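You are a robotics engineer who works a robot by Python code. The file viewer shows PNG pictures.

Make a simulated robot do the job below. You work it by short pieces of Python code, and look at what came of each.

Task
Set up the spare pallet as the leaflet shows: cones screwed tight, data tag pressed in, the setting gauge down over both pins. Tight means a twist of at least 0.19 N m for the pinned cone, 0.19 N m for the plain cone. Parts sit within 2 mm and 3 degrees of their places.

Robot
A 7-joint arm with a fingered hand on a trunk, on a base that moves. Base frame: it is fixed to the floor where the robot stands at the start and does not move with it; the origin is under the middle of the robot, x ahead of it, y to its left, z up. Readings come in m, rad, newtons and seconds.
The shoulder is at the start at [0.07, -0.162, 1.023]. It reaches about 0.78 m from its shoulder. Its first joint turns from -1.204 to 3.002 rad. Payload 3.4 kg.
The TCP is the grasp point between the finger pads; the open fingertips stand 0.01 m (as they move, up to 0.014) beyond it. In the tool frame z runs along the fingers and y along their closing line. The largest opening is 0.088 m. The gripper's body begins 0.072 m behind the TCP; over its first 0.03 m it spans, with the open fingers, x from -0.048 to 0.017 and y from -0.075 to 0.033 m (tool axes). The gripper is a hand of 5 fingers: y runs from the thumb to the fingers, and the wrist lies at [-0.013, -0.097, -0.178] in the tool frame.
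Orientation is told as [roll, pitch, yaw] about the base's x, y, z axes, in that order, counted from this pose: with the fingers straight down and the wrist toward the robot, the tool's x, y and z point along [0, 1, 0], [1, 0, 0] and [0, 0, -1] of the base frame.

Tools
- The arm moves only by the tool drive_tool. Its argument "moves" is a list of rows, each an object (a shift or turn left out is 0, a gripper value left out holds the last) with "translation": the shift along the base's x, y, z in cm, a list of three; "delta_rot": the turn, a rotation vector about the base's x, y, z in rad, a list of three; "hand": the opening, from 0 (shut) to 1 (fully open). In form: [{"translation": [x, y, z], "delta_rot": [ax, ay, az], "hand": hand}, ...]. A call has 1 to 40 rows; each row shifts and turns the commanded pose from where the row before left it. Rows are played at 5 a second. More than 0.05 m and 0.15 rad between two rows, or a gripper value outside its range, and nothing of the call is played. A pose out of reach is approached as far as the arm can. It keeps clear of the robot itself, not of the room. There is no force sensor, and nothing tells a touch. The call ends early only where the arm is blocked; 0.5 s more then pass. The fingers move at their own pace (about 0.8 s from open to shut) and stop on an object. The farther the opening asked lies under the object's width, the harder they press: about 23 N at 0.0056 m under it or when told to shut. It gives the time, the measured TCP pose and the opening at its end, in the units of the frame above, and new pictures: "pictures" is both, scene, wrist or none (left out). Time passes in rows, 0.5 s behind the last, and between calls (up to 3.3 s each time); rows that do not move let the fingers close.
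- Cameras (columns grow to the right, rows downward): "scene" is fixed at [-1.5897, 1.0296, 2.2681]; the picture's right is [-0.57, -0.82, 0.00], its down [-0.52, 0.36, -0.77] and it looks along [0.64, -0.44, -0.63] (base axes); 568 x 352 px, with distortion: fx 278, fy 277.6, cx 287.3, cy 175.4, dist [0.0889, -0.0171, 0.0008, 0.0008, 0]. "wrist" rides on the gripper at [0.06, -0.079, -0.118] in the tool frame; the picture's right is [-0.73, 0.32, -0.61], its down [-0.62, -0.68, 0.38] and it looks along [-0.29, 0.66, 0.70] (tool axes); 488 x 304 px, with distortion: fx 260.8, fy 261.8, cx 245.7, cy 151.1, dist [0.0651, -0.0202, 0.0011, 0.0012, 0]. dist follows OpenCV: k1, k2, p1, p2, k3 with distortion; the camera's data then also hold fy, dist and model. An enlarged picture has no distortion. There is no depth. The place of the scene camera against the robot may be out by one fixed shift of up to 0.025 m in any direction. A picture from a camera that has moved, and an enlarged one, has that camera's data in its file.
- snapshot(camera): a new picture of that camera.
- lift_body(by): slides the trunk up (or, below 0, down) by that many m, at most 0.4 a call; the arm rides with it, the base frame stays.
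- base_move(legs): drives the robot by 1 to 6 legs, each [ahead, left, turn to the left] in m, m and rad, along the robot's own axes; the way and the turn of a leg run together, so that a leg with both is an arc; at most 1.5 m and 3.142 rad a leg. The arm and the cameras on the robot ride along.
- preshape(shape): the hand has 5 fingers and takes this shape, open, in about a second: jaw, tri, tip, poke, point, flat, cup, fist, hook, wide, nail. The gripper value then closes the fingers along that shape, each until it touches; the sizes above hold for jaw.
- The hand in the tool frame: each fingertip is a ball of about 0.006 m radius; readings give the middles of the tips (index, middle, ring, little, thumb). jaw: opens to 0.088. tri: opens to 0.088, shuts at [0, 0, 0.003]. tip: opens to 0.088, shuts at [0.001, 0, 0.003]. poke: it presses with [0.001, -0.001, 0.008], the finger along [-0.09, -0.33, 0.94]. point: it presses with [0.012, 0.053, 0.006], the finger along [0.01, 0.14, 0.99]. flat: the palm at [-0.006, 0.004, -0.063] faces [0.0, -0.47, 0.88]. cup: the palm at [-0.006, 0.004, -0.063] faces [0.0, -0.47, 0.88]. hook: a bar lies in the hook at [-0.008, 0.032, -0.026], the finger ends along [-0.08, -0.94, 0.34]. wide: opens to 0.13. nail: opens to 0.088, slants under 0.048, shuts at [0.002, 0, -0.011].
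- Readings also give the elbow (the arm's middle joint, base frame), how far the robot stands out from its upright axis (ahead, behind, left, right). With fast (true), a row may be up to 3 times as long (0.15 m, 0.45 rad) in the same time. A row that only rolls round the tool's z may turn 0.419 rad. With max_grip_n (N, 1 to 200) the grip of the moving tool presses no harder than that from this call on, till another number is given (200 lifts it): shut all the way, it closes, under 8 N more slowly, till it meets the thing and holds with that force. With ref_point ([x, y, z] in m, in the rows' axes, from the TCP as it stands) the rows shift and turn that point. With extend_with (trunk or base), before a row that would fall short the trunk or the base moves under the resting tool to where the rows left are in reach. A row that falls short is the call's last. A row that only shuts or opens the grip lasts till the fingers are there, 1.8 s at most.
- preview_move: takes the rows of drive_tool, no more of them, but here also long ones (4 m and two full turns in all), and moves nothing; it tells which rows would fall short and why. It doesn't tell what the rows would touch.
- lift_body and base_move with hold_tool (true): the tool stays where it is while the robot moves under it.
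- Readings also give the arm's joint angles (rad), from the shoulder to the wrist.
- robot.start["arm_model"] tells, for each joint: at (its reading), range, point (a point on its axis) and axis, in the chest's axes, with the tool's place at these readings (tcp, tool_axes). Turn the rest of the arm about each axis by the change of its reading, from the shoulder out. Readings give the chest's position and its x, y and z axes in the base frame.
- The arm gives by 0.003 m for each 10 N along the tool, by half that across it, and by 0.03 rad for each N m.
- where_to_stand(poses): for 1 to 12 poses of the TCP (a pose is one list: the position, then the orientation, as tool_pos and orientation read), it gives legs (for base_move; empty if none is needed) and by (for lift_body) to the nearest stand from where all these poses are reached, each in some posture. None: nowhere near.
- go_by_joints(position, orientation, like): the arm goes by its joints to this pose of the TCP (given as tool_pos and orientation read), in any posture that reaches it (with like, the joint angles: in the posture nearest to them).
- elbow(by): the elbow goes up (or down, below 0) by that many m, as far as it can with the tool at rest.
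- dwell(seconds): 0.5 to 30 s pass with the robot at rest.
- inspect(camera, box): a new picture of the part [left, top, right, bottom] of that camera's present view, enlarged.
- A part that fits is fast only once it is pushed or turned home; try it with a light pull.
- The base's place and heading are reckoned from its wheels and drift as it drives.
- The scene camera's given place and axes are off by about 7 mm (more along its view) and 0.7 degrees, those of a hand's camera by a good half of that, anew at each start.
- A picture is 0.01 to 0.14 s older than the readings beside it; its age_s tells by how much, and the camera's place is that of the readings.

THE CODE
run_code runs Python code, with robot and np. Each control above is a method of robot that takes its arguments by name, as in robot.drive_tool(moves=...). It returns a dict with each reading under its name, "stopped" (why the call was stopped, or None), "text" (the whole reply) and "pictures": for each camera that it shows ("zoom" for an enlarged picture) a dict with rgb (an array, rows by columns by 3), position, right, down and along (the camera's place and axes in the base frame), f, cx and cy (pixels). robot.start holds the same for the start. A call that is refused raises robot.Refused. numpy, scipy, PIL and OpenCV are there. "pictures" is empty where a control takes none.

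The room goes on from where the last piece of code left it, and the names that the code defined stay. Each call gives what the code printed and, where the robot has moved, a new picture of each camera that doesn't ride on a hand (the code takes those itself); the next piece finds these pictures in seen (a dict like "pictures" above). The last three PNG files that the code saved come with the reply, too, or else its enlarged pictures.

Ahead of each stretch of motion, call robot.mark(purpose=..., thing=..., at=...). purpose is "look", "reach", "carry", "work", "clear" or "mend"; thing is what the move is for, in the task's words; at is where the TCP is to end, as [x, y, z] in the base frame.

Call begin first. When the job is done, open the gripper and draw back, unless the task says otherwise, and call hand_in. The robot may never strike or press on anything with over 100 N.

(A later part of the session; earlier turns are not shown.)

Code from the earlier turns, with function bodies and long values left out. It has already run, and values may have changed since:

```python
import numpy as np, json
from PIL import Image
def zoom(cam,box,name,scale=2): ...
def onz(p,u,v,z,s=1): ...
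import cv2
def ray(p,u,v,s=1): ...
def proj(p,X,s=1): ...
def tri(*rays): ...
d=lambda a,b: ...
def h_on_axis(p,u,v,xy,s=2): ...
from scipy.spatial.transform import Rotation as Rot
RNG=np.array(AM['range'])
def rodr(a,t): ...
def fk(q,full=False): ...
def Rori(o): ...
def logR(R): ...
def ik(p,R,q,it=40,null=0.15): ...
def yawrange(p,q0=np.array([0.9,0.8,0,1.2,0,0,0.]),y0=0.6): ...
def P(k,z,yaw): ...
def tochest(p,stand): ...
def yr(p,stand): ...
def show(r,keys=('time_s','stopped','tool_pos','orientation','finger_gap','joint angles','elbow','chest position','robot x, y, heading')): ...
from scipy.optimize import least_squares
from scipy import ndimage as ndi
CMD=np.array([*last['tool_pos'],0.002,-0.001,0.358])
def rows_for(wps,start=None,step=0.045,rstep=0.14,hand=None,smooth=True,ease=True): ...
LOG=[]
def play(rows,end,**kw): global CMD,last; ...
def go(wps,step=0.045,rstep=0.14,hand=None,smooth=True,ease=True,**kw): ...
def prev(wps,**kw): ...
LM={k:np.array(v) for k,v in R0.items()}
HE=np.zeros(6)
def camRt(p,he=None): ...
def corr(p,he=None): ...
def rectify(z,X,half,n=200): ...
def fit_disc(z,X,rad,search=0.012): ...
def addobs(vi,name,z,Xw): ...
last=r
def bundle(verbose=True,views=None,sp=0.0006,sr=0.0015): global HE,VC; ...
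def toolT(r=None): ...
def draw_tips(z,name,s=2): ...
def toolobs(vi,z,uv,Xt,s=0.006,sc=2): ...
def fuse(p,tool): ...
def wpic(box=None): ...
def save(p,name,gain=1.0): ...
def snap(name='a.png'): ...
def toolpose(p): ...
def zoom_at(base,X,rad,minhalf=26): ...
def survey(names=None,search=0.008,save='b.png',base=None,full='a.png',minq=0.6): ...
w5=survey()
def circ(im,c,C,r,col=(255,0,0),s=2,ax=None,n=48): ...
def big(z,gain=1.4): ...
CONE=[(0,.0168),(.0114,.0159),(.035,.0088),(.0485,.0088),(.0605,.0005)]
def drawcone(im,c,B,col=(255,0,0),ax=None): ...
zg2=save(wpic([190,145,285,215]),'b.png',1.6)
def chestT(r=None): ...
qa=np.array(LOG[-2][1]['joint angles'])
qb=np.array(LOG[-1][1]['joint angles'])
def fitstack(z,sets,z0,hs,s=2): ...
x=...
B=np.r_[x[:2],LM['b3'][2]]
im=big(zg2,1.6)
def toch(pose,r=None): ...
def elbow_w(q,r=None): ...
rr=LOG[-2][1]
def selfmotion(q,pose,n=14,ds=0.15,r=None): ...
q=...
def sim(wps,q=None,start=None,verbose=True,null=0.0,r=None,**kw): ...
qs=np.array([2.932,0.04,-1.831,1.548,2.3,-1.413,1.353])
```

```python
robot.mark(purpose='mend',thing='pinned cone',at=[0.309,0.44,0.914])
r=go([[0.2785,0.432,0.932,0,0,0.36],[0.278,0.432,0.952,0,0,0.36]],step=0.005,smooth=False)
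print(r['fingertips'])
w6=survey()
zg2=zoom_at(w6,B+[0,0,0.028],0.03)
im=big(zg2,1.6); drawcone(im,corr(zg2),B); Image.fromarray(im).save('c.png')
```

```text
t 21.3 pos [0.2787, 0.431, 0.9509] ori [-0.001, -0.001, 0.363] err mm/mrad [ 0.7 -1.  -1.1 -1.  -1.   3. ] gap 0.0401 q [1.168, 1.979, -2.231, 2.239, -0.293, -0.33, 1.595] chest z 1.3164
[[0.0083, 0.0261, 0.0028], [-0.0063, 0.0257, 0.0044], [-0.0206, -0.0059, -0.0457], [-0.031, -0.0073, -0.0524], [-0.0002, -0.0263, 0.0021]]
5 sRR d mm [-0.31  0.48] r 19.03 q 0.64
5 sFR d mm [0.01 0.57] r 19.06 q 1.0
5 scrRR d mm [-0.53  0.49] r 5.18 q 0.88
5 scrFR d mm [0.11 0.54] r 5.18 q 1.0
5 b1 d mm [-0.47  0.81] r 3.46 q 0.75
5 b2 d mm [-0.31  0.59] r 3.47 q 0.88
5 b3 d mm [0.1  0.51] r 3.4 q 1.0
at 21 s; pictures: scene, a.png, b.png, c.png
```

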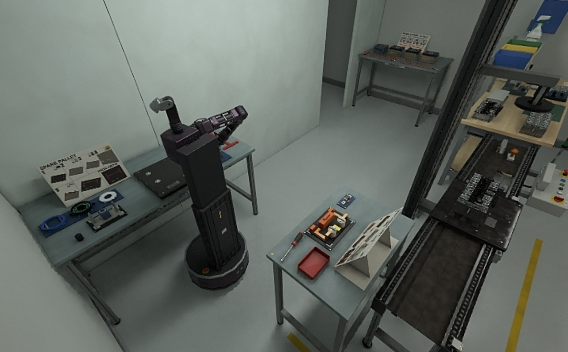

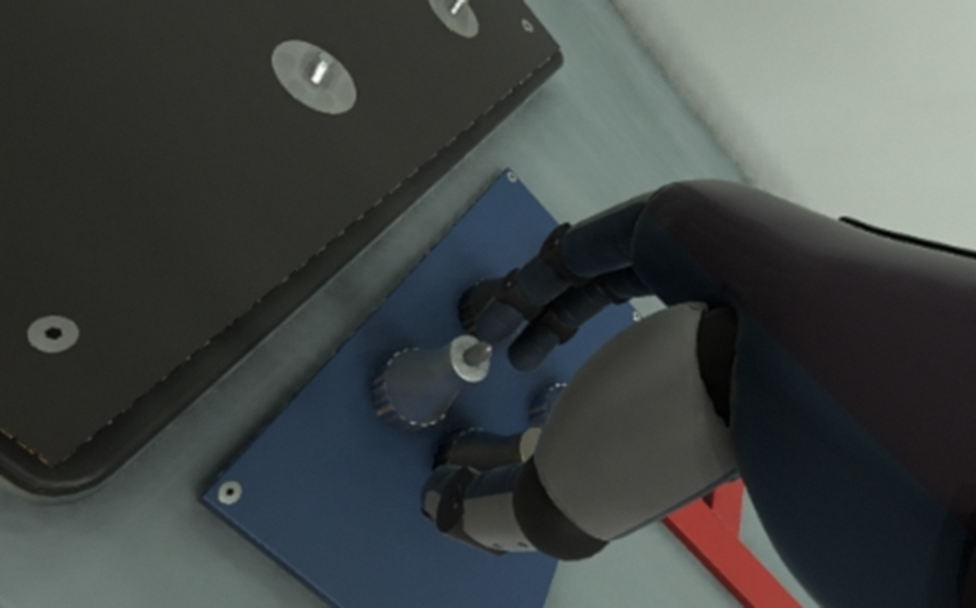

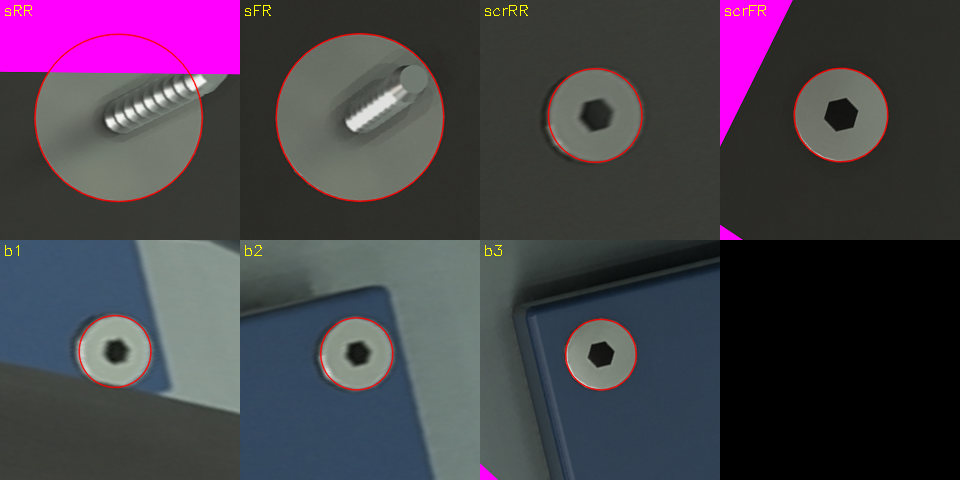

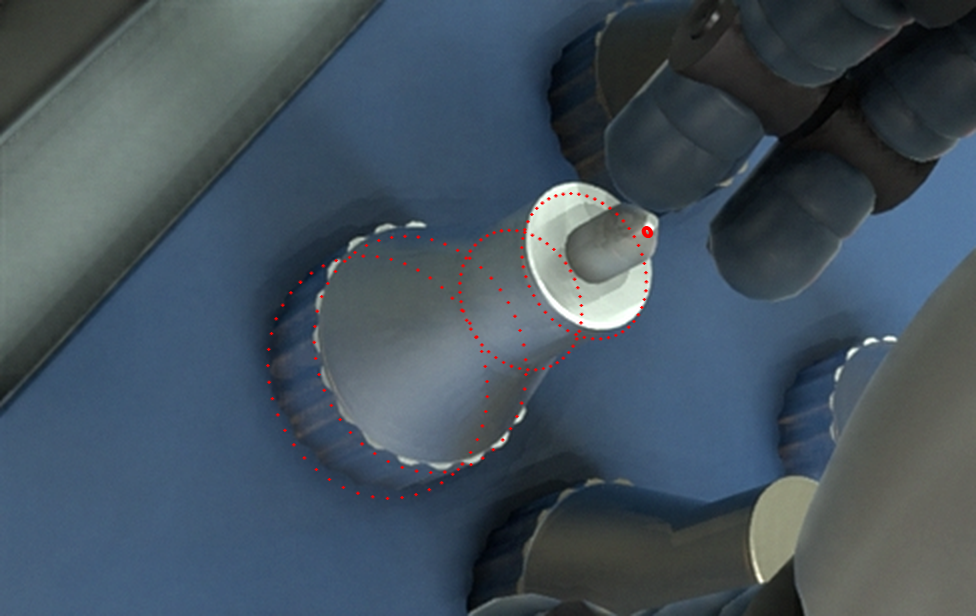

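```python
bundle()
def conetop(base,name,search=0.006,h=0.0485,r=0.0088,z0=None):
    X=np.r_[LM[name][:2],(LM['b3'][2] if z0 is None else z0)+h]; z=zoom_at(base,X,r+search); f=fit_disc(z,X,r,search)
    print(name,f[0],round(f[1]*1000,2),round(f[2],2)); return f
LM['pinA']=B.copy()
f=conetop(w6,'pinA'); Image.fromarray(f[3]).save('b.png')
def aim(base,Xw,yaw):
    return np.r_[CMD[:3]+np.array(Xw)-base['tcp'],0,0,yaw]
tg=aim(w6,np.r_[f[0][:2],LM['b3'][2]+0.045],0.1); print(tg)
wp=[[tg[0],tg[1],0.950,0,0,0.1],tg]
Q=sim(wp,smooth=False,step=0.008,rstep=0.06)
r=go(wp[:1],step=0.01,rstep=0.07)
w7=survey(save=None)
f=conetop(w7,'pinA'); Image.fromarray(f[3]).save('c.png')
tg=aim(w7,np.r_[f[0][:2],LM['b3'][2]+0.045],0.1); print(tg)
Q=sim([tg],step=0.008)
```

```text
HE [-1.01 -1.26  1.25 -2.33 -5.21  6.41] sd [0.95 0.98 2.68 2.77 3.06 4.06] zp 0.8888 0.0023 zb 0.8692 0.0024 rms 0.15
  b1 [0.4978 0.3811 0.8692] sd [2.7 1.4] n 3
  b2 [0.4678 0.5063 0.8692] sd [2.4 1.2] n 4
  b3 [0.2349 0.4511 0.8692] sd [1.9 1.1] n 3
  sFL [0.2745 0.9169 0.8888] sd [2.2 1.8] n 1
  sFR [0.3554 0.5809 0.8887] sd [2.1 1.2] n 4
  sRL [0.4064 0.9479 0.8887] sd [2.3 1.6] n 2
  sRR [0.4878 0.6124 0.8887] sd [2.5 1.4] n 3
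  scrFR [0.2187 0.5154 0.8888] sd [1.9 1.1] n 3
  scrRL [0.4627 1.0045 0.8887] sd [2.4 1.8] n 2
  scrRM [0.5124 0.7948 0.8888] sd [2.4 1.8] n 2
  scrRR [0.5617 0.5968 0.8889] sd [2.9 1.6] n 3
pinA [0.3108 0.4403 0.9177] 8.89 0.83
[0.3104 0.4415 0.9152 0.     0.     0.1   ]
rows 10 end [ 1.29  1.75 -2.41  2.18 -0.31 -0.65  1.92] margin [1.67 0.59 0.16 0.23 2.55 0.77 1.08] maxstep [0.02 0.03 0.04 0.02 0.04 0.06 0.05] min|J6| 0.33 err 0.0 elbow [0.1361 0.286  1.3052]
t 22.8 pos [0.3106, 0.4407, 0.9489] ori [-0.001, 0.004, 0.106] err mm/mrad [ 0.2 -0.8 -1.1 -1.   4.   6. ] gap 0.0401 q [1.206, 1.866, -2.211, 2.274, -0.11, -0.613, 1.698] chest z 1.3164
6 sFR d mm [-0.65  0.18] r 19.03 q 1.0
6 b2 d mm [-0.66  0.41] r 3.45 q 0.93
pinA [0.3101 0.4402 0.9177] 8.85 0.86
[0.3098 0.4417 0.9155 0.     0.     0.1   ]
rows 5 end [ 1.3   1.75 -2.41  2.18 -0.31 -0.65  1.92] margin [1.67 0.7  0.15 0.23 2.55 0.77 1.09] maxstep [0.02 0.03 0.05 0.02 0.05 0.01 0.06] min|J6| 0.62 err 0.0 elbow [0.1357 0.2858 1.3052]
at 23 s; pictures: scene, b.png, a.png, c.png
```

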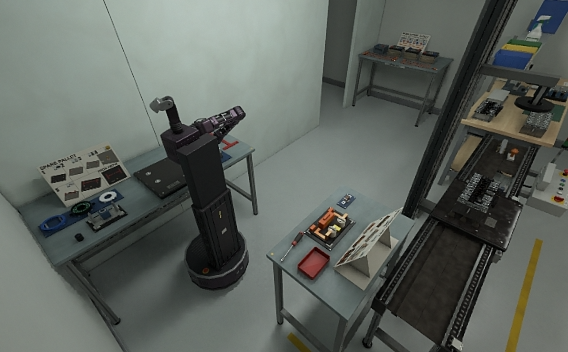

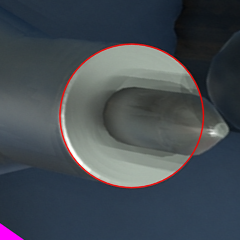

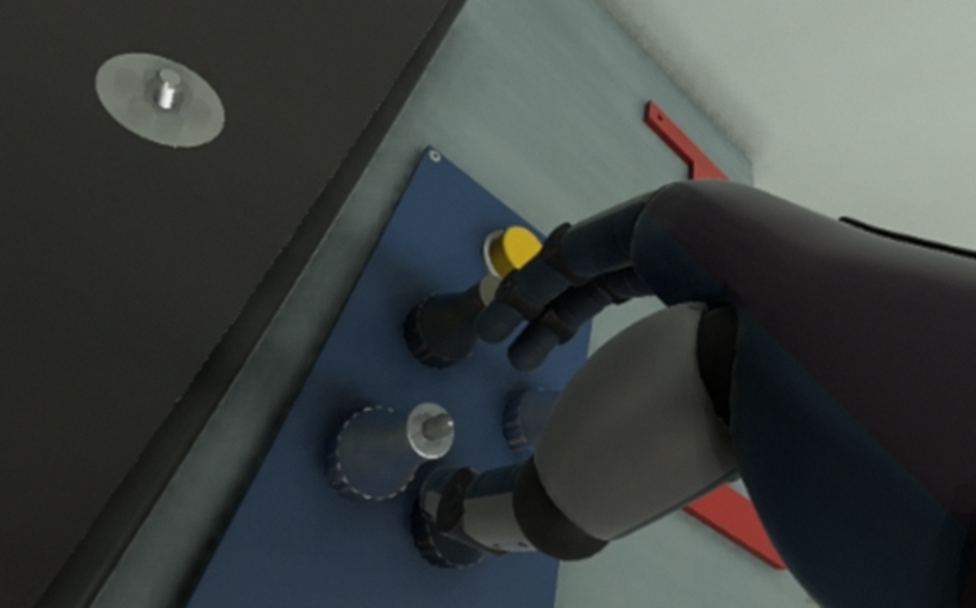

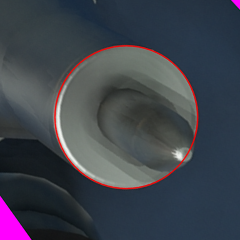

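```python
LM['pinA'][:2]=f[0][:2]
tg[:2]-=0.0006*np.array([np.cos(.1),np.sin(.1)])
r=go([tg],step=0.008,hand=0.3)
print(r['fingertips'])
w8=survey(save=None)
def conepic(base,Bw,name='b.png',gain=1.6,ax=None,draw=True):
    z=zoom_at(base,np.array(Bw)+[0,0,0.026],0.028); im=big(z,gain)
    if draw: drawcone(im,corr(z),Bw,ax=ax)
    Image.fromarray(im).save(name); return z
zc=conepic(w8,LM['pinA']); print(w8['Rt'].T@(LM['pinA']-w8['tcp']))
```

```text
t 24.3 pos [0.3095, 0.4404, 0.9146] ori [-0.001, 0.002, 0.108] err mm/mrad [ 0.3 -1.2 -0.9 -1.   2.   8. ] gap 0.0275 q [1.239, 1.726, -2.386, 2.166, -0.347, -0.651, 1.969] chest z 1.3212
[[0.0076, 0.0194, 0.004], [-0.0079, 0.0188, 0.0035], [-0.0205, -0.0059, -0.0469], [-0.031, -0.0073, -0.0524], [-0.0001, -0.0195, 0.002]]
7 sFR d mm [0.77 0.75] r 19.13 q 0.67
7 b2 d mm [1.35 0.61] r 3.47 q 0.93
[0.0001 0.0004 0.0451]
at 24 s; pictures: scene, a.png, b.png
```

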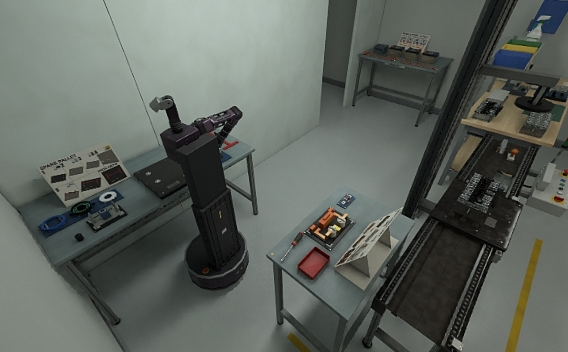

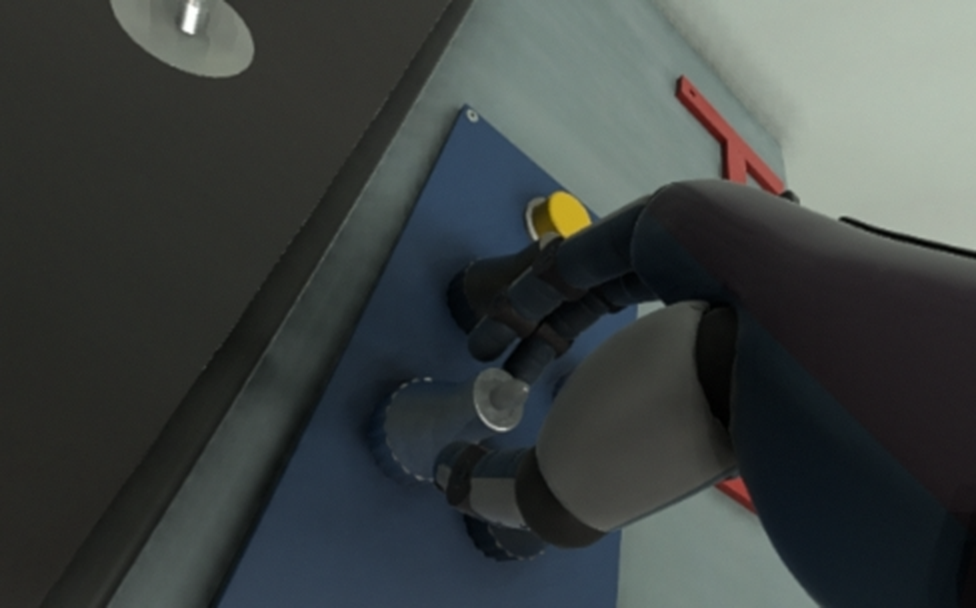

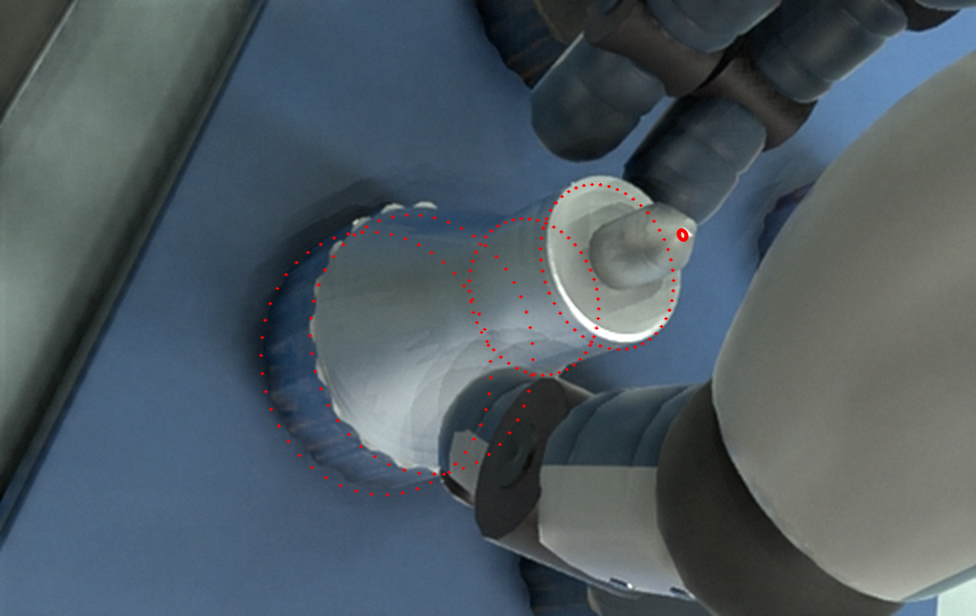

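```python
def grip(h,n=None,rows=1):
    global last
    kw={} if n is None else {'max_grip_n':n}
    r=robot.drive_tool(moves=[{'hand':float(h)}]*rows,**kw); last=r
    print('t',r['time_s'],'gap',r['finger_gap'],'pos',r['tool_pos'],r['orientation'],'tips',[r['fingertips'][i] for i in(0,1,4)],r['stopped']); return r
from scipy.optimize import minimize
def ribs(z,C,search=0.004,NR=20,rb=0.0163,free_z=True,ax=None,want=False):
    """centre of the ring of rib tops near world point C; returns centre, phase, score"""
    c=corr(z); g_=z['rgb'].astype(np.float32); g_=g_[...,0]*0.6+g_[...,1]*0.4; g_=cv2.GaussianBlur(g_,(0,0),0.8)
    e1,e2=(np.array([1.,0,0]),np.array([0,1.,0])) if ax is None else (ax[:,0],ax[:,1])
    def samp(P):
        d=P-c['position']; dz=d@c['along']; return ndi.map_coordinates(g_,[c['cy']+c['f']*(d@c['down'])/dz,c['cx']+c['f']*(d@c['right'])/dz],order=1,mode='nearest')
    th=np.arange(NR)*2*np.pi/NR
    def each(Cc,ph):
        Cc=np.atleast_2d(Cc)[:,None,:]; f_=lambda t,r_:samp(Cc+r_*(np.cos(t)[:,None]*e1+np.sin(t)[:,None]*e2))
        t=th+ph; a=(f_(t,rb)*2+f_(t+0.04,rb-.0001)+f_(t-0.04,rb-.0001))/4
        b=np.maximum.reduce([(f_(t+np.pi/NR,rb+.0002)+f_(t-np.pi/NR,rb+.0002))/2,f_(t,rb-0.001),f_(t,rb+0.0011)])
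        return (a-b)/(b+15)
    sc=lambda Cc,ph:np.sqrt(np.clip(each(Cc,ph),0,None)+0.02).sum(1)
    a=np.arange(-search,search+1e-9,0.00025); G=np.array([[C[0]+x,C[1]+y,C[2]] for x in a for y in a]); best=(-1,)
    for ph in np.arange(0,2*np.pi/NR,0.035):
        s=sc(G,ph); j=s.argmax()
        if s[j]>best[0]: best=(s[j],G[j],ph)
    los=(best[1]-c['position']); los/=-los[2]
    Cf=lambda x:best[1]+np.array([x[0],x[1],0])*1e-3+(los*x[3]*1e-3 if free_z else 0)
    o=minimize(lambda x:-sc(Cf(x),best[2]+x[2]*0.05)[0],np.zeros(4),method='Nelder-Mead',options={'initial_simplex':np.vstack([np.zeros(4),np.diag([.2,.2,.3,1.5])]),'xatol':1e-3,'fatol':1e-4})
    Cc=Cf(o.x); ph=best[2]+o.x[2]*0.05; e=each(Cc,ph)[0]
    pts=[Cc+rb*(np.cos(t)*e1+np.sin(t)*e2) for t in th+ph]
    return Cc,ph%(2*np.pi/NR),int((e>0.1).sum()),pts
def fitcone(base,Bw,name='b.png',search=0.004,top=True,free_z=True,gain=1.6):
    z=zoom_at(base,np.array(Bw)+[0,0,0.024],0.026); C,ph,n,pts=ribs(z,np.array(Bw)+[0,0,0.0113],search,free_z=False); im=big(z,gain); c=corr(z)
    if free_z: C2=ribs(z,C,0.0005)[0]; print('  free depth would give',np.round((C2-C)*1000,2))
    for P_ in pts: uv=proj(c,P_,2); cv2.circle(im,(int(uv[0]*16),int(uv[1]*16)),7*16,(0,255,0),1,cv2.LINE_AA,4)
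    out={'kn':C,'ph':ph,'n':n,'z':z}
    if top:
        X=C+[0,0,0.0372]; f=fit_disc(z,X,0.0088,0.004)
        if f is not None:
            out['top']=f[0]; circ(im,c,f[0],f[1]); print('  top-knurl mm',np.round((f[0]-C)[:2]*1000,2),'r',round(f[1]*1000,2),'q',round(f[2],2),'top in tool',np.round(base['Rt'].T@(f[0]-base['tcp'])*1000,2))
    print('  knurl centre',C,'phase deg',round(np.degrees(ph),1),'ribs',n,'in tool mm',np.round(base['Rt'].T@(C-base['tcp'])*1000,2))
    if name: Image.fromarray(im).save(name)
    return out
o0=fitcone(w8,LM['pinA'],'c.png')
grip(0,6); grip(0,200)
w9=survey(save=None); o1=fitcone(w9,LM['pinA'])
```

```text
free depth would give [-0.72  0.37  1.39]
  top-knurl mm [ 0.18 -0.25] r 8.94 q 0.86 top in tool [-0.34  1.64 -3.43]
  knurl centre [0.3114 0.4402 0.8804] phase deg 1.2 ribs 8 in tool mm [-0.04  1.61 33.77]
t 25.9 gap 0.0098 pos [0.3096, 0.4404, 0.9147] [-0.001, 0.002, 0.108] tips [[0.0069, 0.0099, 0.0042], [-0.0067, 0.0107, 0.0037], [-0.0002, -0.0129, 0.0028]] None
t 26.6 gap 0.0076 pos [0.3097, 0.4403, 0.9148] [-0.001, 0.002, 0.108] tips [[0.0082, 0.0091, 0.0027], [-0.0053, 0.011, 0.0031], [0.0013, -0.0118, 0.0018]] None
8 sFR d mm [0.75 0.86] r 19.15 q 0.67
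8 b2 d mm [1.35 0.71] r 3.47 q 0.93
  free depth would give [-1.14  0.63  2.36]
  top-knurl mm [ 1.   -0.25] r 8.88 q 0.54 top in tool [-0.41  1.38 -3.25]
  knurl centre [0.3105 0.44   0.8804] phase deg 0.4 ribs 9 in tool mm [-0.01  0.53 33.95]
at 27 s; pictures: scene, c.png, a.png, b.png
```

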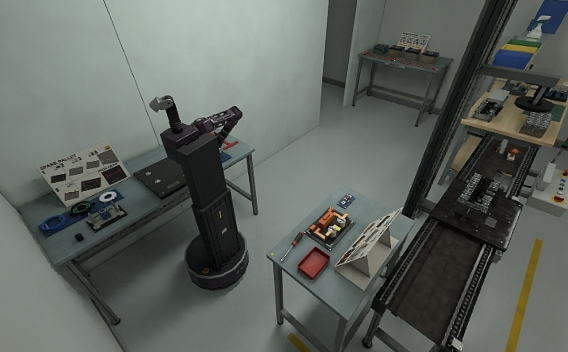

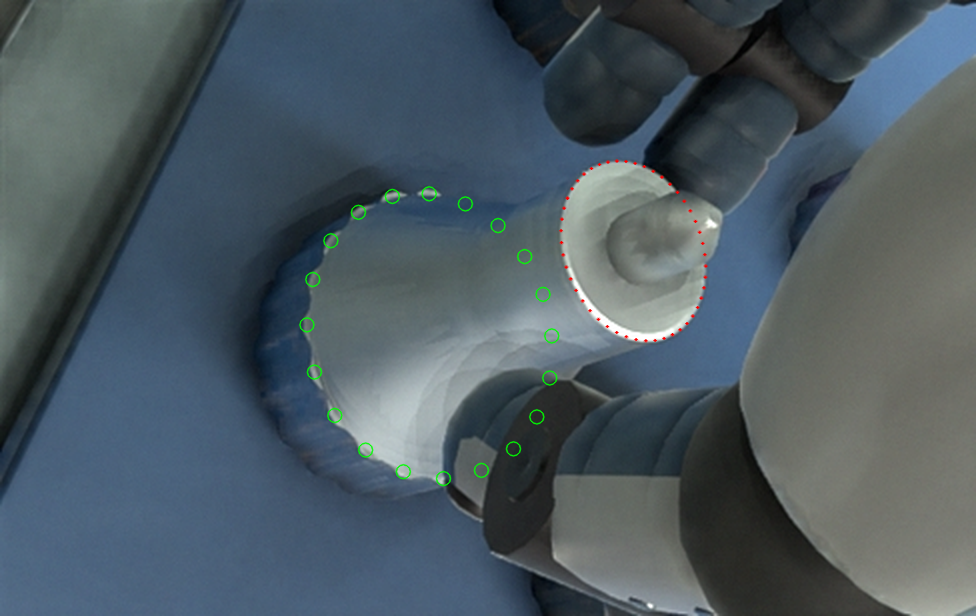

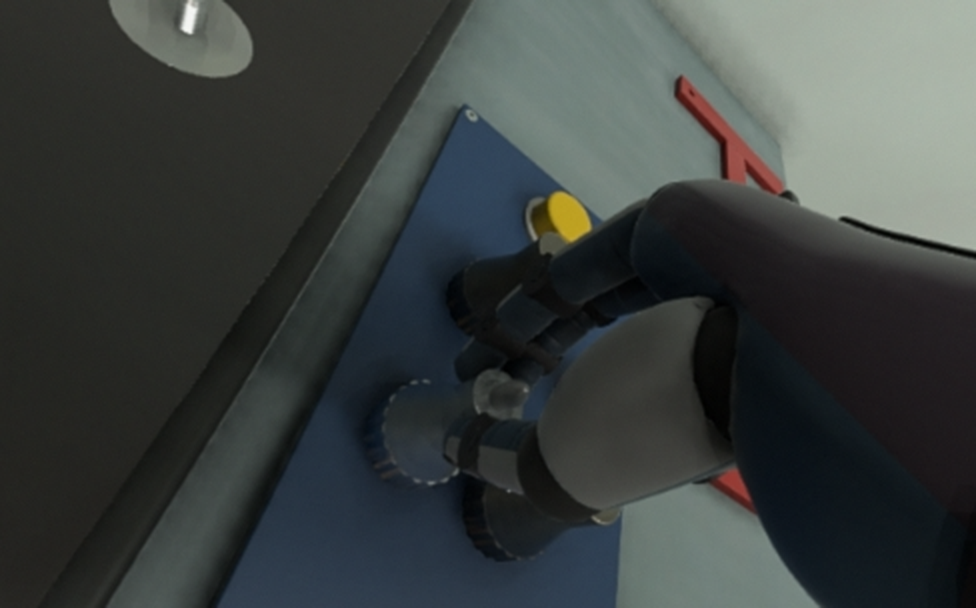

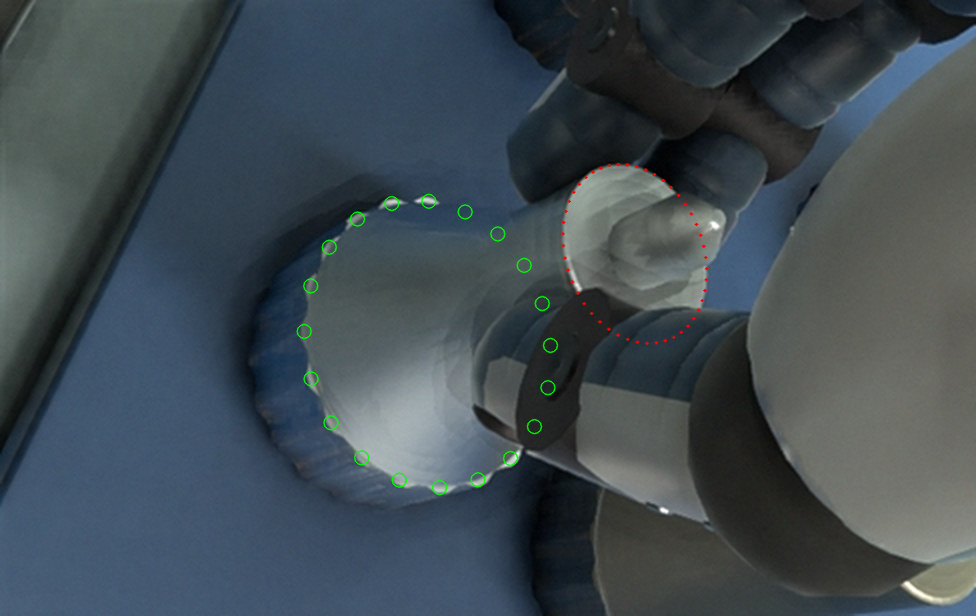

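```python
np.set_printoptions(precision=4,suppress=True,linewidth=200)
FL=LM['sFL']
def turnsim(q,pos,y0,y1,d=0.1,pr=5):
    n=int(abs(y1-y0)/d); q=np.array(q,float); c,Rc=chestT()
    for i,y in enumerate(np.linspace(y0,y1,n+1)):
        q2,e=ik(Rc.T@(np.array(pos)-c),Rc.T@Rori([0,0,y]),q,10,null=0); st=np.abs(q2-q).max(); q=q2
        mar=np.minimum(q-RNG[:,0],RNG[:,1]-q)
        if i%pr==0 or e>1e-3: print('  yaw',round(y,2),np.round(q,2),'step',round(st,2),'margin',mar.min().round(2),'J',mar.argmin()+1,'elbow',np.round(elbow_w(q),2),'ERR' if e>1e-3 else '')
        if e>1e-3: break
    return q
for yend in(2.4,3.2):
    wp=[[CMD[0],CMD[1],0.97,0,0,0.1],[0.38,0.55,1.0,0,0,0.5],[0.38,0.75,1.0,0,0,1.3],[FL[0],FL[1],0.97,0,0,yend]]
    Q=sim(wp); print(np.round(Q[::2],2))
    turnsim(Q[-1],[FL[0],FL[1],0.94],yend,-1)
```

```text
rows 23 end [ 1.25  0.37 -1.75  1.64  1.78 -0.87 -0.96] margin [1.65 0.66 0.18 0.17 1.09 0.55 1.02] maxstep [0.07 0.11 0.16 0.09 0.18 0.04 0.21] min|J6| 0.61 err 0.0 elbow [0.3606 0.6091 1.2227]
[[ 1.24  1.73 -2.39  2.17 -0.35 -0.66  1.98]
 [ 1.14  1.91 -2.12  2.32 -0.06 -0.61  1.66]
 [ 1.04  1.8  -1.84  2.33  0.23 -0.62  1.38]
 [ 1.03  1.61 -1.67  2.29  0.5  -0.64  1.04]
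 [ 1.07  1.45 -1.65  2.28  0.63 -0.67  0.83]
 [ 1.13  1.28 -1.66  2.23  0.77 -0.69  0.61]
 [ 1.21  1.11 -1.7   2.13  0.96 -0.67  0.36]
 [ 1.29  0.96 -1.75  2.02  1.19 -0.64  0.07]
 [ 1.32  0.81 -1.77  1.92  1.41 -0.64 -0.23]
 [ 1.31  0.67 -1.77  1.82  1.58 -0.68 -0.49]
 [ 1.29  0.53 -1.76  1.74  1.69 -0.76 -0.72]
 [ 1.26  0.4  -1.75  1.66  1.76 -0.84 -0.91]]
  yaw 2.4 [ 1.19  0.35 -1.76  1.57  1.77 -0.84 -1.02] step 0.07 margin 0.57 J 6 elbow [0.35 0.61 1.21] 
  yaw 1.9 [ 1.22  0.43 -1.85  1.79  1.21 -0.6  -0.1 ] step 0.22 margin 0.71 J 3 elbow [0.36 0.59 1.21] 
  yaw 1.4 [ 1.    0.47 -1.66  1.95  0.59 -0.91  0.65] step 0.12 margin 0.5 J 6 elbow [0.33 0.57 1.16] 
  yaw 0.9 [ 0.82  0.38 -1.54  2.02  0.27 -1.33  1.11] step 0.08 margin 0.09 J 6 elbow [0.3  0.58 1.12] 
  yaw 0.4 [ 1.46 -0.   -2.26  1.96  0.59 -1.39  2.31] step 0.16 margin 0.02 J 6 elbow [0.34 0.72 1.27] 
  yaw -0.1 [ 1.58 -0.25 -2.36  1.81  1.03 -1.39  2.76] step 0.08 margin 0.02 J 6 elbow [0.31 0.78 1.3 ] 
  yaw -0.6 [ 1.59 -0.36 -2.38  1.59  1.43 -1.39  2.97] step 0.08 margin 0.02 J 6 elbow [0.29 0.81 1.31] 
  yaw -0.7 [ 1.63 -0.36 -2.4   1.55  1.52 -1.39  2.98] step 0.09 margin 0.02 J 6 elbow [0.29 0.81 1.32] ERR
rows 29 end [ 1.26  0.12 -1.72  1.28  1.98 -1.39 -1.77] margin [1.63 0.52 0.18 0.17 0.87 0.02 1.02] maxstep [0.07 0.11 0.17 0.08 0.19 0.07 0.21] min|J6| 0.61 err 0.0 elbow [0.3449 0.6846 1.2219]
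[[ 1.24  1.73 -2.39  2.17 -0.35 -0.66  1.98]
 [ 1.14  1.91 -2.11  2.32 -0.06 -0.61  1.66]
 [ 1.04  1.78 -1.82  2.33  0.26 -0.62  1.35]
 [ 1.03  1.59 -1.67  2.29  0.51 -0.64  1.02]
 [ 1.07  1.42 -1.64  2.28  0.64 -0.68  0.81]
 [ 1.15  1.23 -1.66  2.21  0.79 -0.7   0.59]
 [ 1.24  1.07 -1.71  2.11  1.01 -0.66  0.31]
 [ 1.31  0.95 -1.77  1.99  1.29 -0.62 -0.06]
 [ 1.34  0.83 -1.78  1.87  1.56 -0.66 -0.43]
 [ 1.32  0.7  -1.74  1.75  1.76 -0.76 -0.75]
 [ 1.3   0.58 -1.7   1.63  1.87 -0.89 -1.01]
 [ 1.28  0.46 -1.68  1.51  1.94 -1.02 -1.22]
 [ 1.27  0.34 -1.68  1.41  1.98 -1.15 -1.41]
 [ 1.27  0.23 -1.69  1.33  1.99 -1.27 -1.58]
 [ 1.26  0.14 -1.71  1.28  1.98 -1.37 -1.73]]
  yaw 3.2 [ 1.21  0.09 -1.75  1.2   1.95 -1.37 -1.83] step 0.08 margin 0.04 J 6 elbow [0.34 0.69 1.21] 
  yaw 2.7 [ 1.19  0.26 -1.73  1.43  1.89 -1.05 -1.37] step 0.1 margin 0.36 J 6 elbow [0.35 0.64 1.2 ] 
  yaw 2.2 [ 1.22  0.38 -1.82  1.66  1.62 -0.69 -0.71] step 0.16 margin 0.72 J 6 elbow [0.36 0.6  1.21] 
  yaw 1.7 [ 1.15  0.46 -1.79  1.87  0.91 -0.69  0.27] step 0.17 margin 0.65 J 4 elbow [0.35 0.58 1.2 ] 
  yaw 1.2 [ 0.93  0.44 -1.61  1.99  0.44 -1.07  0.86] step 0.1 margin 0.34 J 6 elbow [0.32 0.57 1.15] 
  yaw 0.7 [ 1.12  0.29 -1.88  2.01  0.32 -1.39  1.63] step 0.38 margin 0.02 J 6 elbow [0.34 0.63 1.18] 
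  yaw 0.2 [ 1.53 -0.13 -2.33  1.91  0.77 -1.39  2.54] step 0.1 margin 0.02 J 6 elbow [0.33 0.75 1.29] 
  yaw -0.3 [ 1.59 -0.3  -2.37  1.73  1.19 -1.39  2.86] step 0.08 margin 0.02 J 6 elbow [0.3  0.79 1.31] 
  yaw -0.7 [ 1.63 -0.36 -2.4   1.55  1.52 -1.39  2.98] step 0.09 margin 0.02 J 6 elbow [0.29 0.81 1.32] ERR
at 27 s; pictures: none, as the robot has not moved
```

```python
robot.mark(purpose='carry',thing='pinned cone',at=[float(FL[0]),float(FL[1]),0.937])
p0=CMD.copy()
up=[p0[0],p0[1],0.945,0,0,0.1]
wp=[[p0[0]+0.003,p0[1]+0.005,0.975,0,0,0.12],[0.37,0.56,1.0,0,0,0.6],[0.37,0.76,1.0,0,0,1.6],[FL[0],FL[1],0.975,0,0,2.9]]
rows=rows_for([up],step=0.011,ease=False)+rows_for(wp,up,step=0.04,rstep=0.135)
print(len(rows)); print(robot.preview_move(moves=rows)['text'])
sim(wp,start=up)
r=play(rows,wp[-1]); print(r['text'])
w10=survey(search=0.012)
Bh=w10['tcp']+w10['Rt']@np.array([0,0.0005,0.0452]); o2=fitcone(w10,Bh,'c.png')
```

```text
29
every row is in reach
fingertips at the last pose, as now bent (base frame): [[0.265, 0.91, 0.971], [0.266, 0.924, 0.971], [0.285, 0.935, 1.028], [0.288, 0.945, 1.032], [0.287, 0.912, 0.972]]
rows 25 end [ 1.24  0.22 -1.68  1.42  1.93 -1.23 -1.49] margin [1.69 0.63 0.31 0.16 0.93 0.18 1.22] maxstep [0.06 0.09 0.13 0.06 0.16 0.06 0.19] min|J6| 0.59 err 0.0 elbow [0.3525 0.6523 1.2176]
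t 33.8 pos [0.2759, 0.915, 0.9748] ori [0.003, -0.001, 2.907] err mm/mrad [ 1.4 -1.9 -0.2  3.  -1.   7. ] gap 0.0002 q [1.239, 0.236, -1.676, 1.433, 1.932, -1.234, -1.485] chest z 1.3224
time_s: 33.8
tool_pos: [0.2759, 0.915, 0.9748]
orientation: [0.003, -0.001, 2.907]
finger_gap: 0.0002
shape: tri
fingertips: [[0.0072, -0.0008, 0.0017], [-0.0071, 0.0056, 0.0027], [-0.0207, -0.0067, -0.0509], [-0.0302, -0.0075, -0.0554], [-0.0006, 0.0008, -0.0004]]
joint angles: [1.239, 0.236, -1.676, 1.433, 1.932, -1.234, -1.485]
elbow: [0.3536, 0.6496, 1.2192]
joints allow a turn about the tool's z of: [2.094, -1.745]
trunk travel left (down, up): [-0.807, 0.133]
robot x, y, heading: [-0.0532, 0.7195, 0.355]
stands out: [0.527, 0.261, 0.261, 0.27]
chest position: [-0.0536, 0.7172, 1.3224]
chest axes: [[0.9361, 0.3516, -0.0009], [-0.3516, 0.9361, 0.0009], [0.0012, -0.0005, 1.0]]
9 sFL d mm [ 1.15 -0.52] r 19.04 q 1.0
9 scrFL d mm [2.27 2.96] r 5.2 q 1.0
  free depth would give [ 0.22 -0.26  0.44]
  top-knurl mm [-0.73  2.62] r 8.95 q 0.15 top in tool [-4.96  0.35 -3.32]
  knurl centre [0.2779 0.9172 0.941 ] phase deg 10.7 ribs 1 in tool mm [-2.69 -1.05 33.89]
at 34 s; pictures: scene, a.png, b.png, c.png
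```

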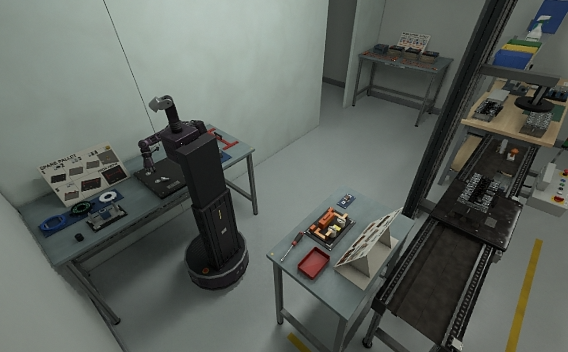

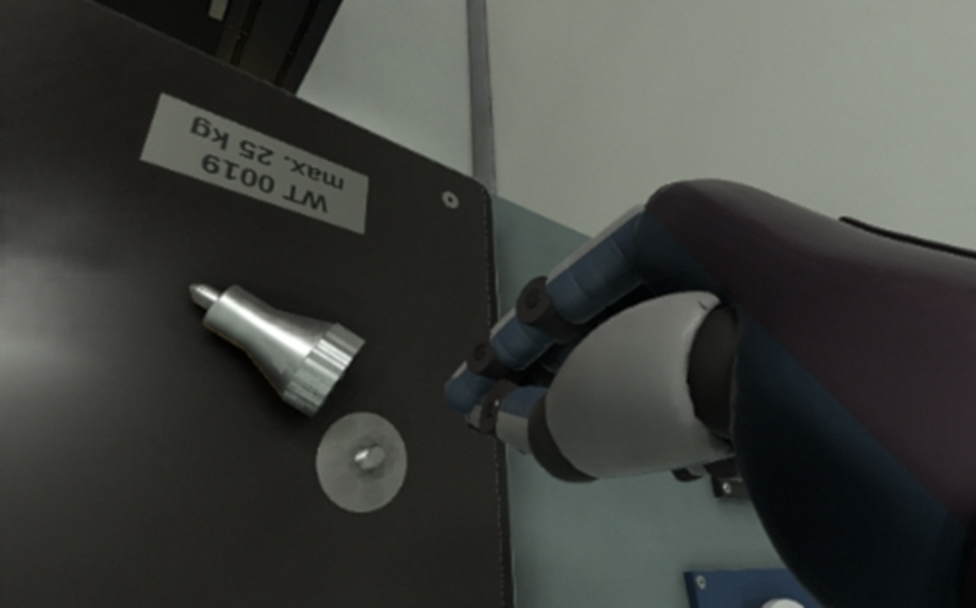

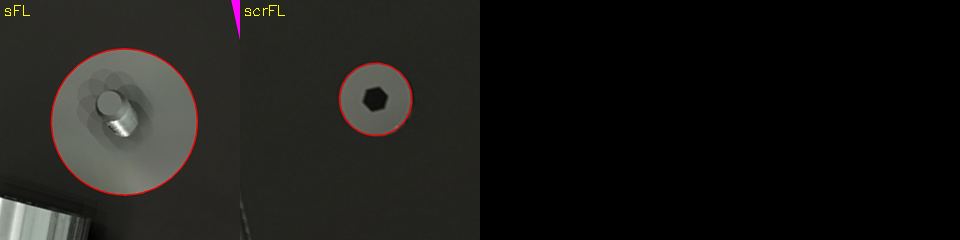

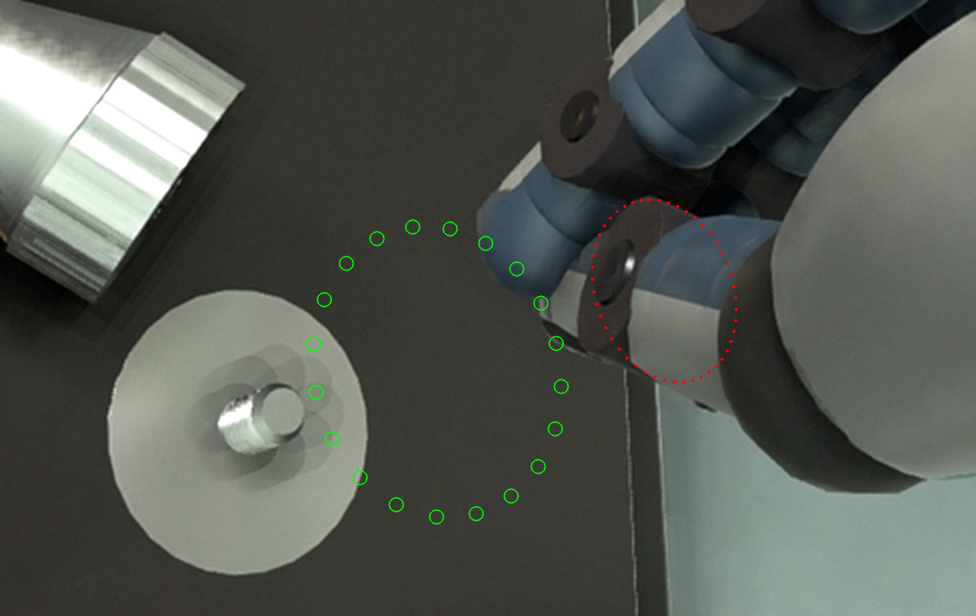

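```python
bundle(2)
w11=snap('a.png')
zl1=save(wpic([85,130,210,260]),'b.png',1.2)
zl2=save(wpic([88,135,190,215]),'c.png',1.2)
print(np.abs(w11['rgb'][130:220,85:200].astype(int)-w10['rgb'][130:220,85:200]).mean())
```

```text
HE [-0.98 -1.25  2.28 -2.41 -5.19  6.17] sd [0.9  0.83 1.32 2.61 2.85 3.35] zp 0.8884 0.0015 zb 0.8689 0.0016 rms 0.15
  b1 [0.4982 0.3813 0.8689] sd [1.6 1.1] n 3
  b2 [0.4682 0.5064 0.8689] sd [1.2 0.9] n 7
  b3 [0.2357 0.4511 0.8689] sd [0.7 0.6] n 3
  sFL [0.2752 0.9167 0.8884] sd [0.6 0.7] n 2
  sFR [0.356  0.5808 0.8883] sd [0.9 0.9] n 7
  sRL [0.4071 0.9478 0.8883] sd [0.8 0.8] n 2
  sRR [0.4882 0.6123 0.8883] sd [1.4 1.2] n 3
  scrFL [0.1211 0.9235 0.8884] sd [1.3 1. ] n 1
  scrFR [0.2194 0.5154 0.8884] sd [0.7 0.7] n 3
  scrRL [0.4632 1.0042 0.8883] sd [1. 1.] n 2
  scrRM [0.513  0.7947 0.8884] sd [1.  1.2] n 2
  scrRR [0.562  0.5968 0.8885] sd [1.8 1.4] n 3
  view 0 [-0.  -0.   0.1  0.3 -0.1 -0.2]
  view 1 [ 0.1 -0.1 -0.2  0.   0.1  0.4]
  view 2 [-0.5 -0.2 -0.1  1.  -1.1 -0.2]
  view 3 [ 0.4  0.1  0.1 -0.2  0.1 -0.5]
  view 4 [-0.1 -0.4  0.1 -0.3 -0.2  0.6]
  view 5 [ 0.   0.2 -0.1  0.2  1.  -0.2]
  view 6 [ 0.3 -0.3  0.1  0.2  0.4  0.5]
  view 7 [-0.2  0.3  0.  -0.7 -0.3 -0. ]
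  view 8 [-0.1  0.3  0.1 -0.7 -0.2  0. ]
  view 9 [-0. -0. -0.  0. -0.  0.]
5.717971014492754
at 34 s; pictures: a.png, b.png, c.png
```

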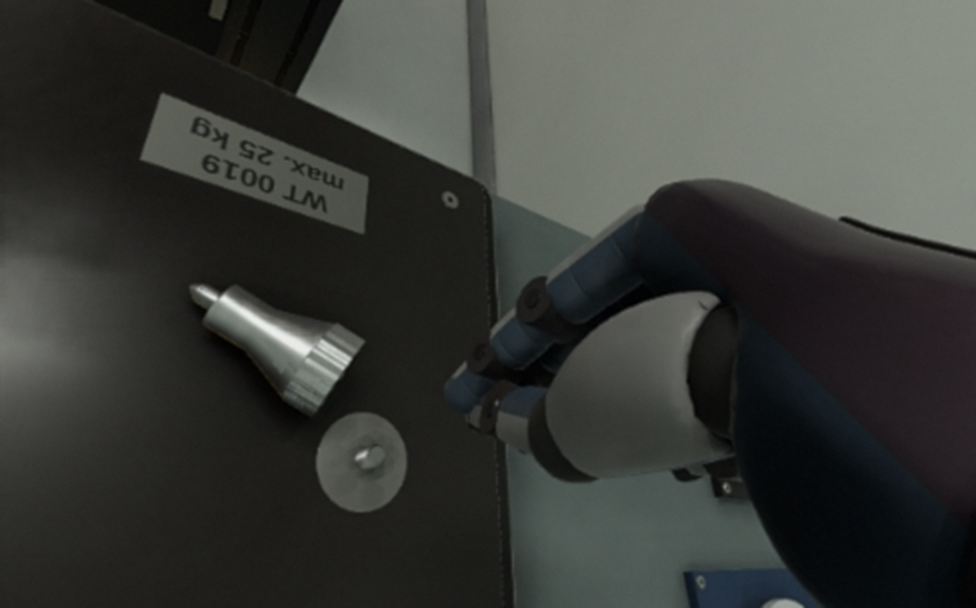

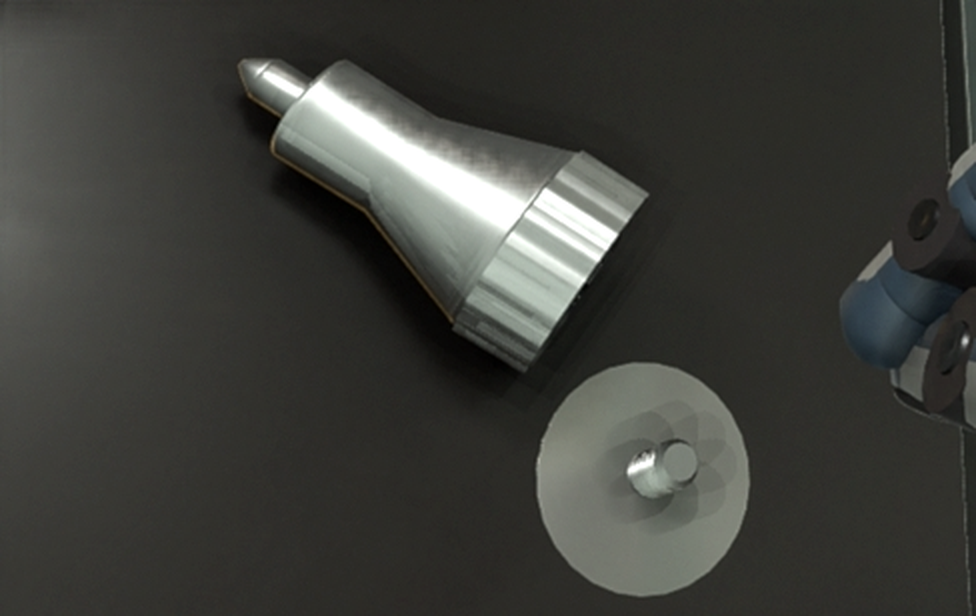

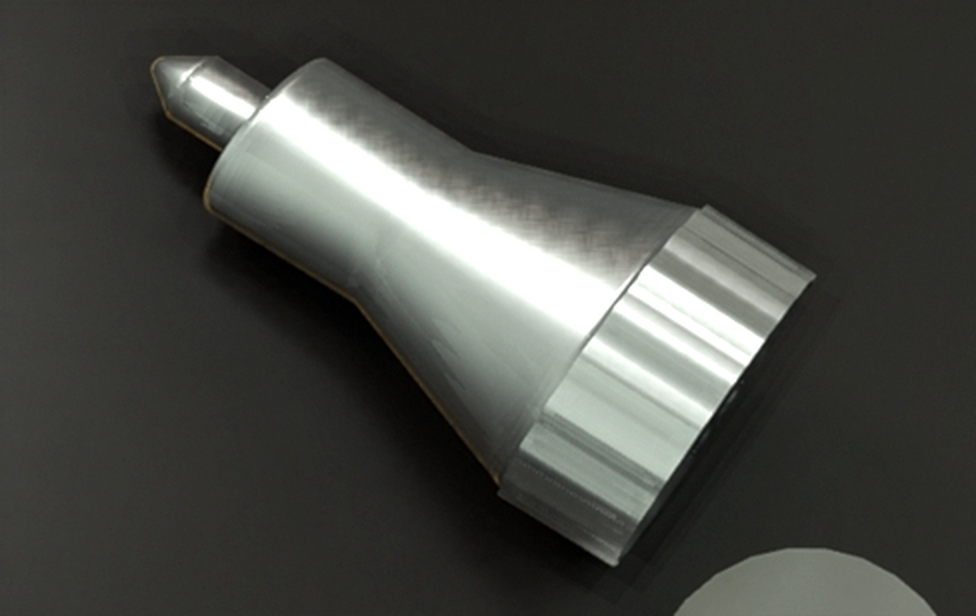

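```python
zs=zoom('scene',[138,160,186,198],'a.png')
zs2=zoom('scene',[125,115,215,200],'b.png')
```

```text
a.png {'f': 2595.5, 'cx': 1433.5, 'cy': 142.5} (351, 568, 3) 9.34 times; it has an f, cx and cy of its own
b.png {'f': 1155.7, 'cx': 761.8, 'cy': 249.4} (351, 568, 3) 4.16 times; it has an f, cx and cy of its own
at 34 s; pictures: a.png, b.png
```

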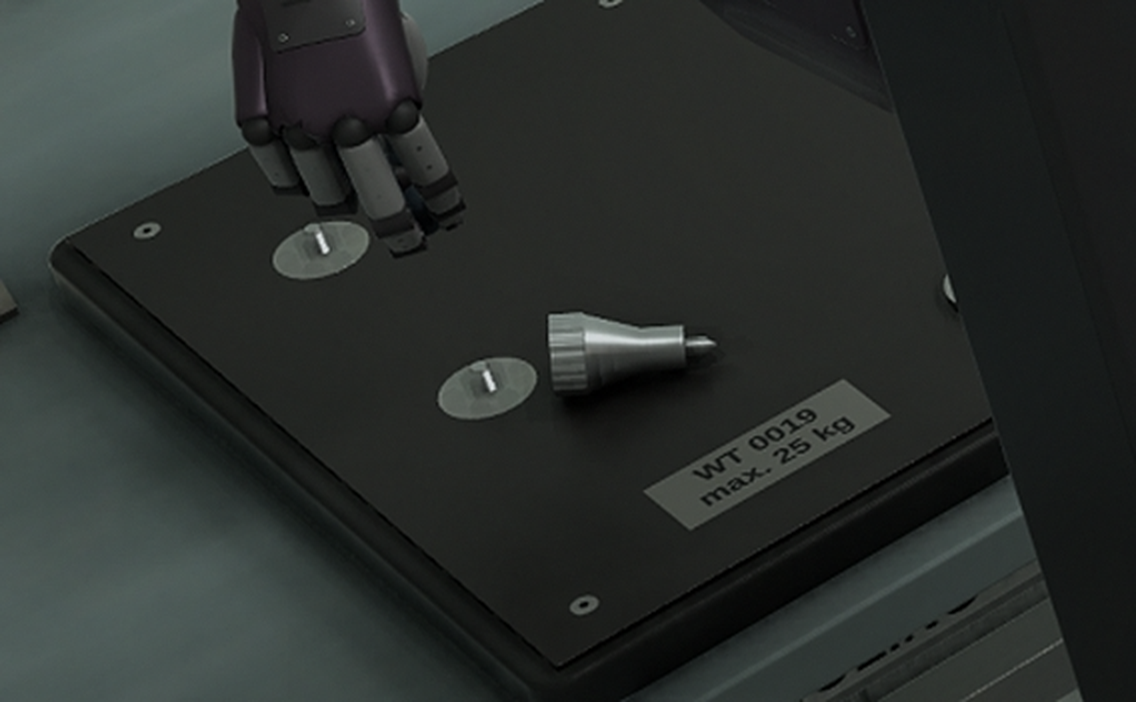

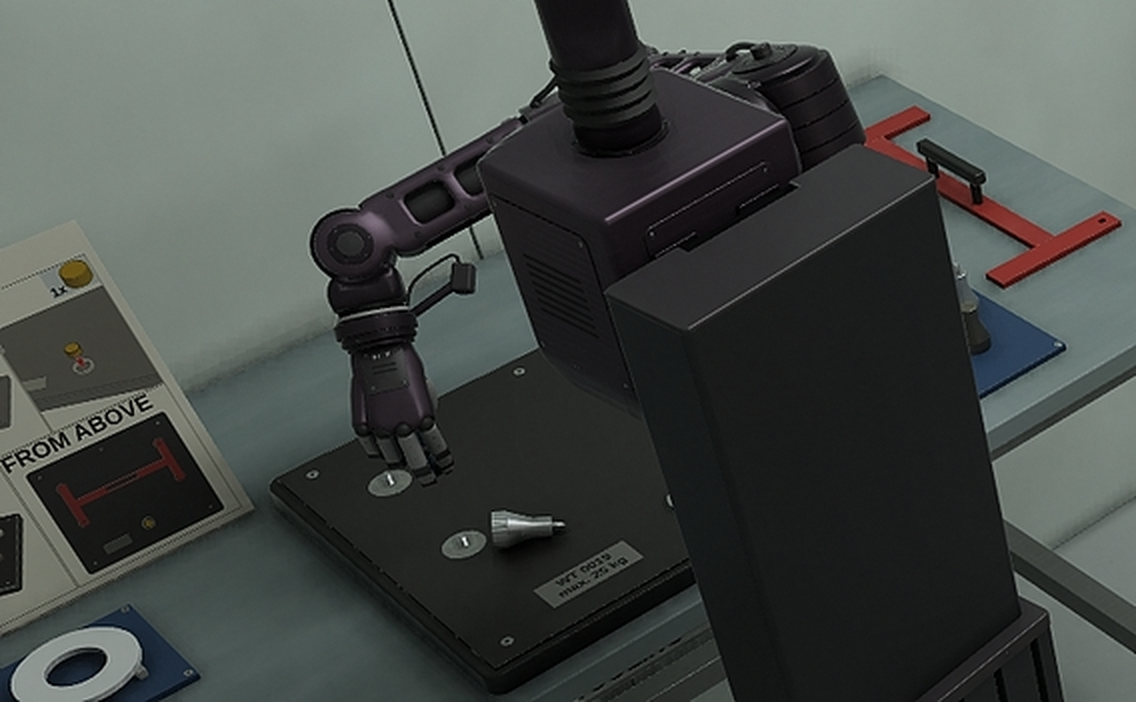

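```python
def raw_disc(z,X,rad,search):
    global HE
    he=HE.copy(); HE=SC.copy()
    try: f=fit_disc(z,X,rad,search)
    finally: HE=he
    return f
SC=np.zeros(6); SOBS=[]
def s_corr(z): return corr(z,SC)
for k,uv in {'sFL':(487,388),'sRL':(321,250),'scrFL':(584,604),'scrRL':(147,230)}.items(): SOBS.append((zs,k,uv))
for k,uv in {'scrRM':(519,372)}.items(): SOBS.append((zs2,k,uv))
def fitscene():
    global SC
    f=lambda x:np.r_[np.concatenate([(proj(corr(z,x),LM[k],2)-uv)/z['f']*2600/1.0 for z,k,uv in SOBS]),x[:3]/0.02,x[3:]/0.012]
    s=least_squares(f,SC,x_scale=0.001); SC=s.x; print(SC,np.round(s.fun[:-6],1))
fitscene()
cw=corr(zl2); cs=s_corr(zs)
tip,e1=tri(ray(cw,153,63,2),ray(cs,719,345,2)); bas,e2=tri(ray(cw,717,421,2),ray(cs,552,356,2)); ntop,e3=tri(ray(cw,264,132,2),ray(cs,683,344.5,2))
print(tip,e1,bas,e2,ntop,e3,np.linalg.norm(tip-bas),LM['sFL'])
axd=(tip-bas)/np.linalg.norm(tip-bas); print(axd,np.degrees(np.arcsin(axd[2])),np.degrees(np.arctan2(axd[1],axd[0])),'heights',bas[2]-LM['sFL'][2],ntop[2]-LM['sFL'][2])
```

```text
[-0.0076  0.0095 -0.0095 -0.0074  0.0035  0.0118] [-0.2 -0.7 -0.2 -0.8  0.1  0.6  0.2  0.6  0.1  0.3]
[0.2388 0.8324 0.8939] [0.0004, 0.0004] [0.2556 0.8913 0.906 ] [0.0002, 0.0002] [0.2427 0.8442 0.8977] [0.0002, 0.0002] 0.06243782008555281 [0.2752 0.9167 0.8884]
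[-0.2691 -0.9434 -0.1939] -11.182403685740987 -105.91781931554135 heights 0.017583023432907408 0.009280899650106367
at 34 s; pictures: none, as the robot has not moved
```

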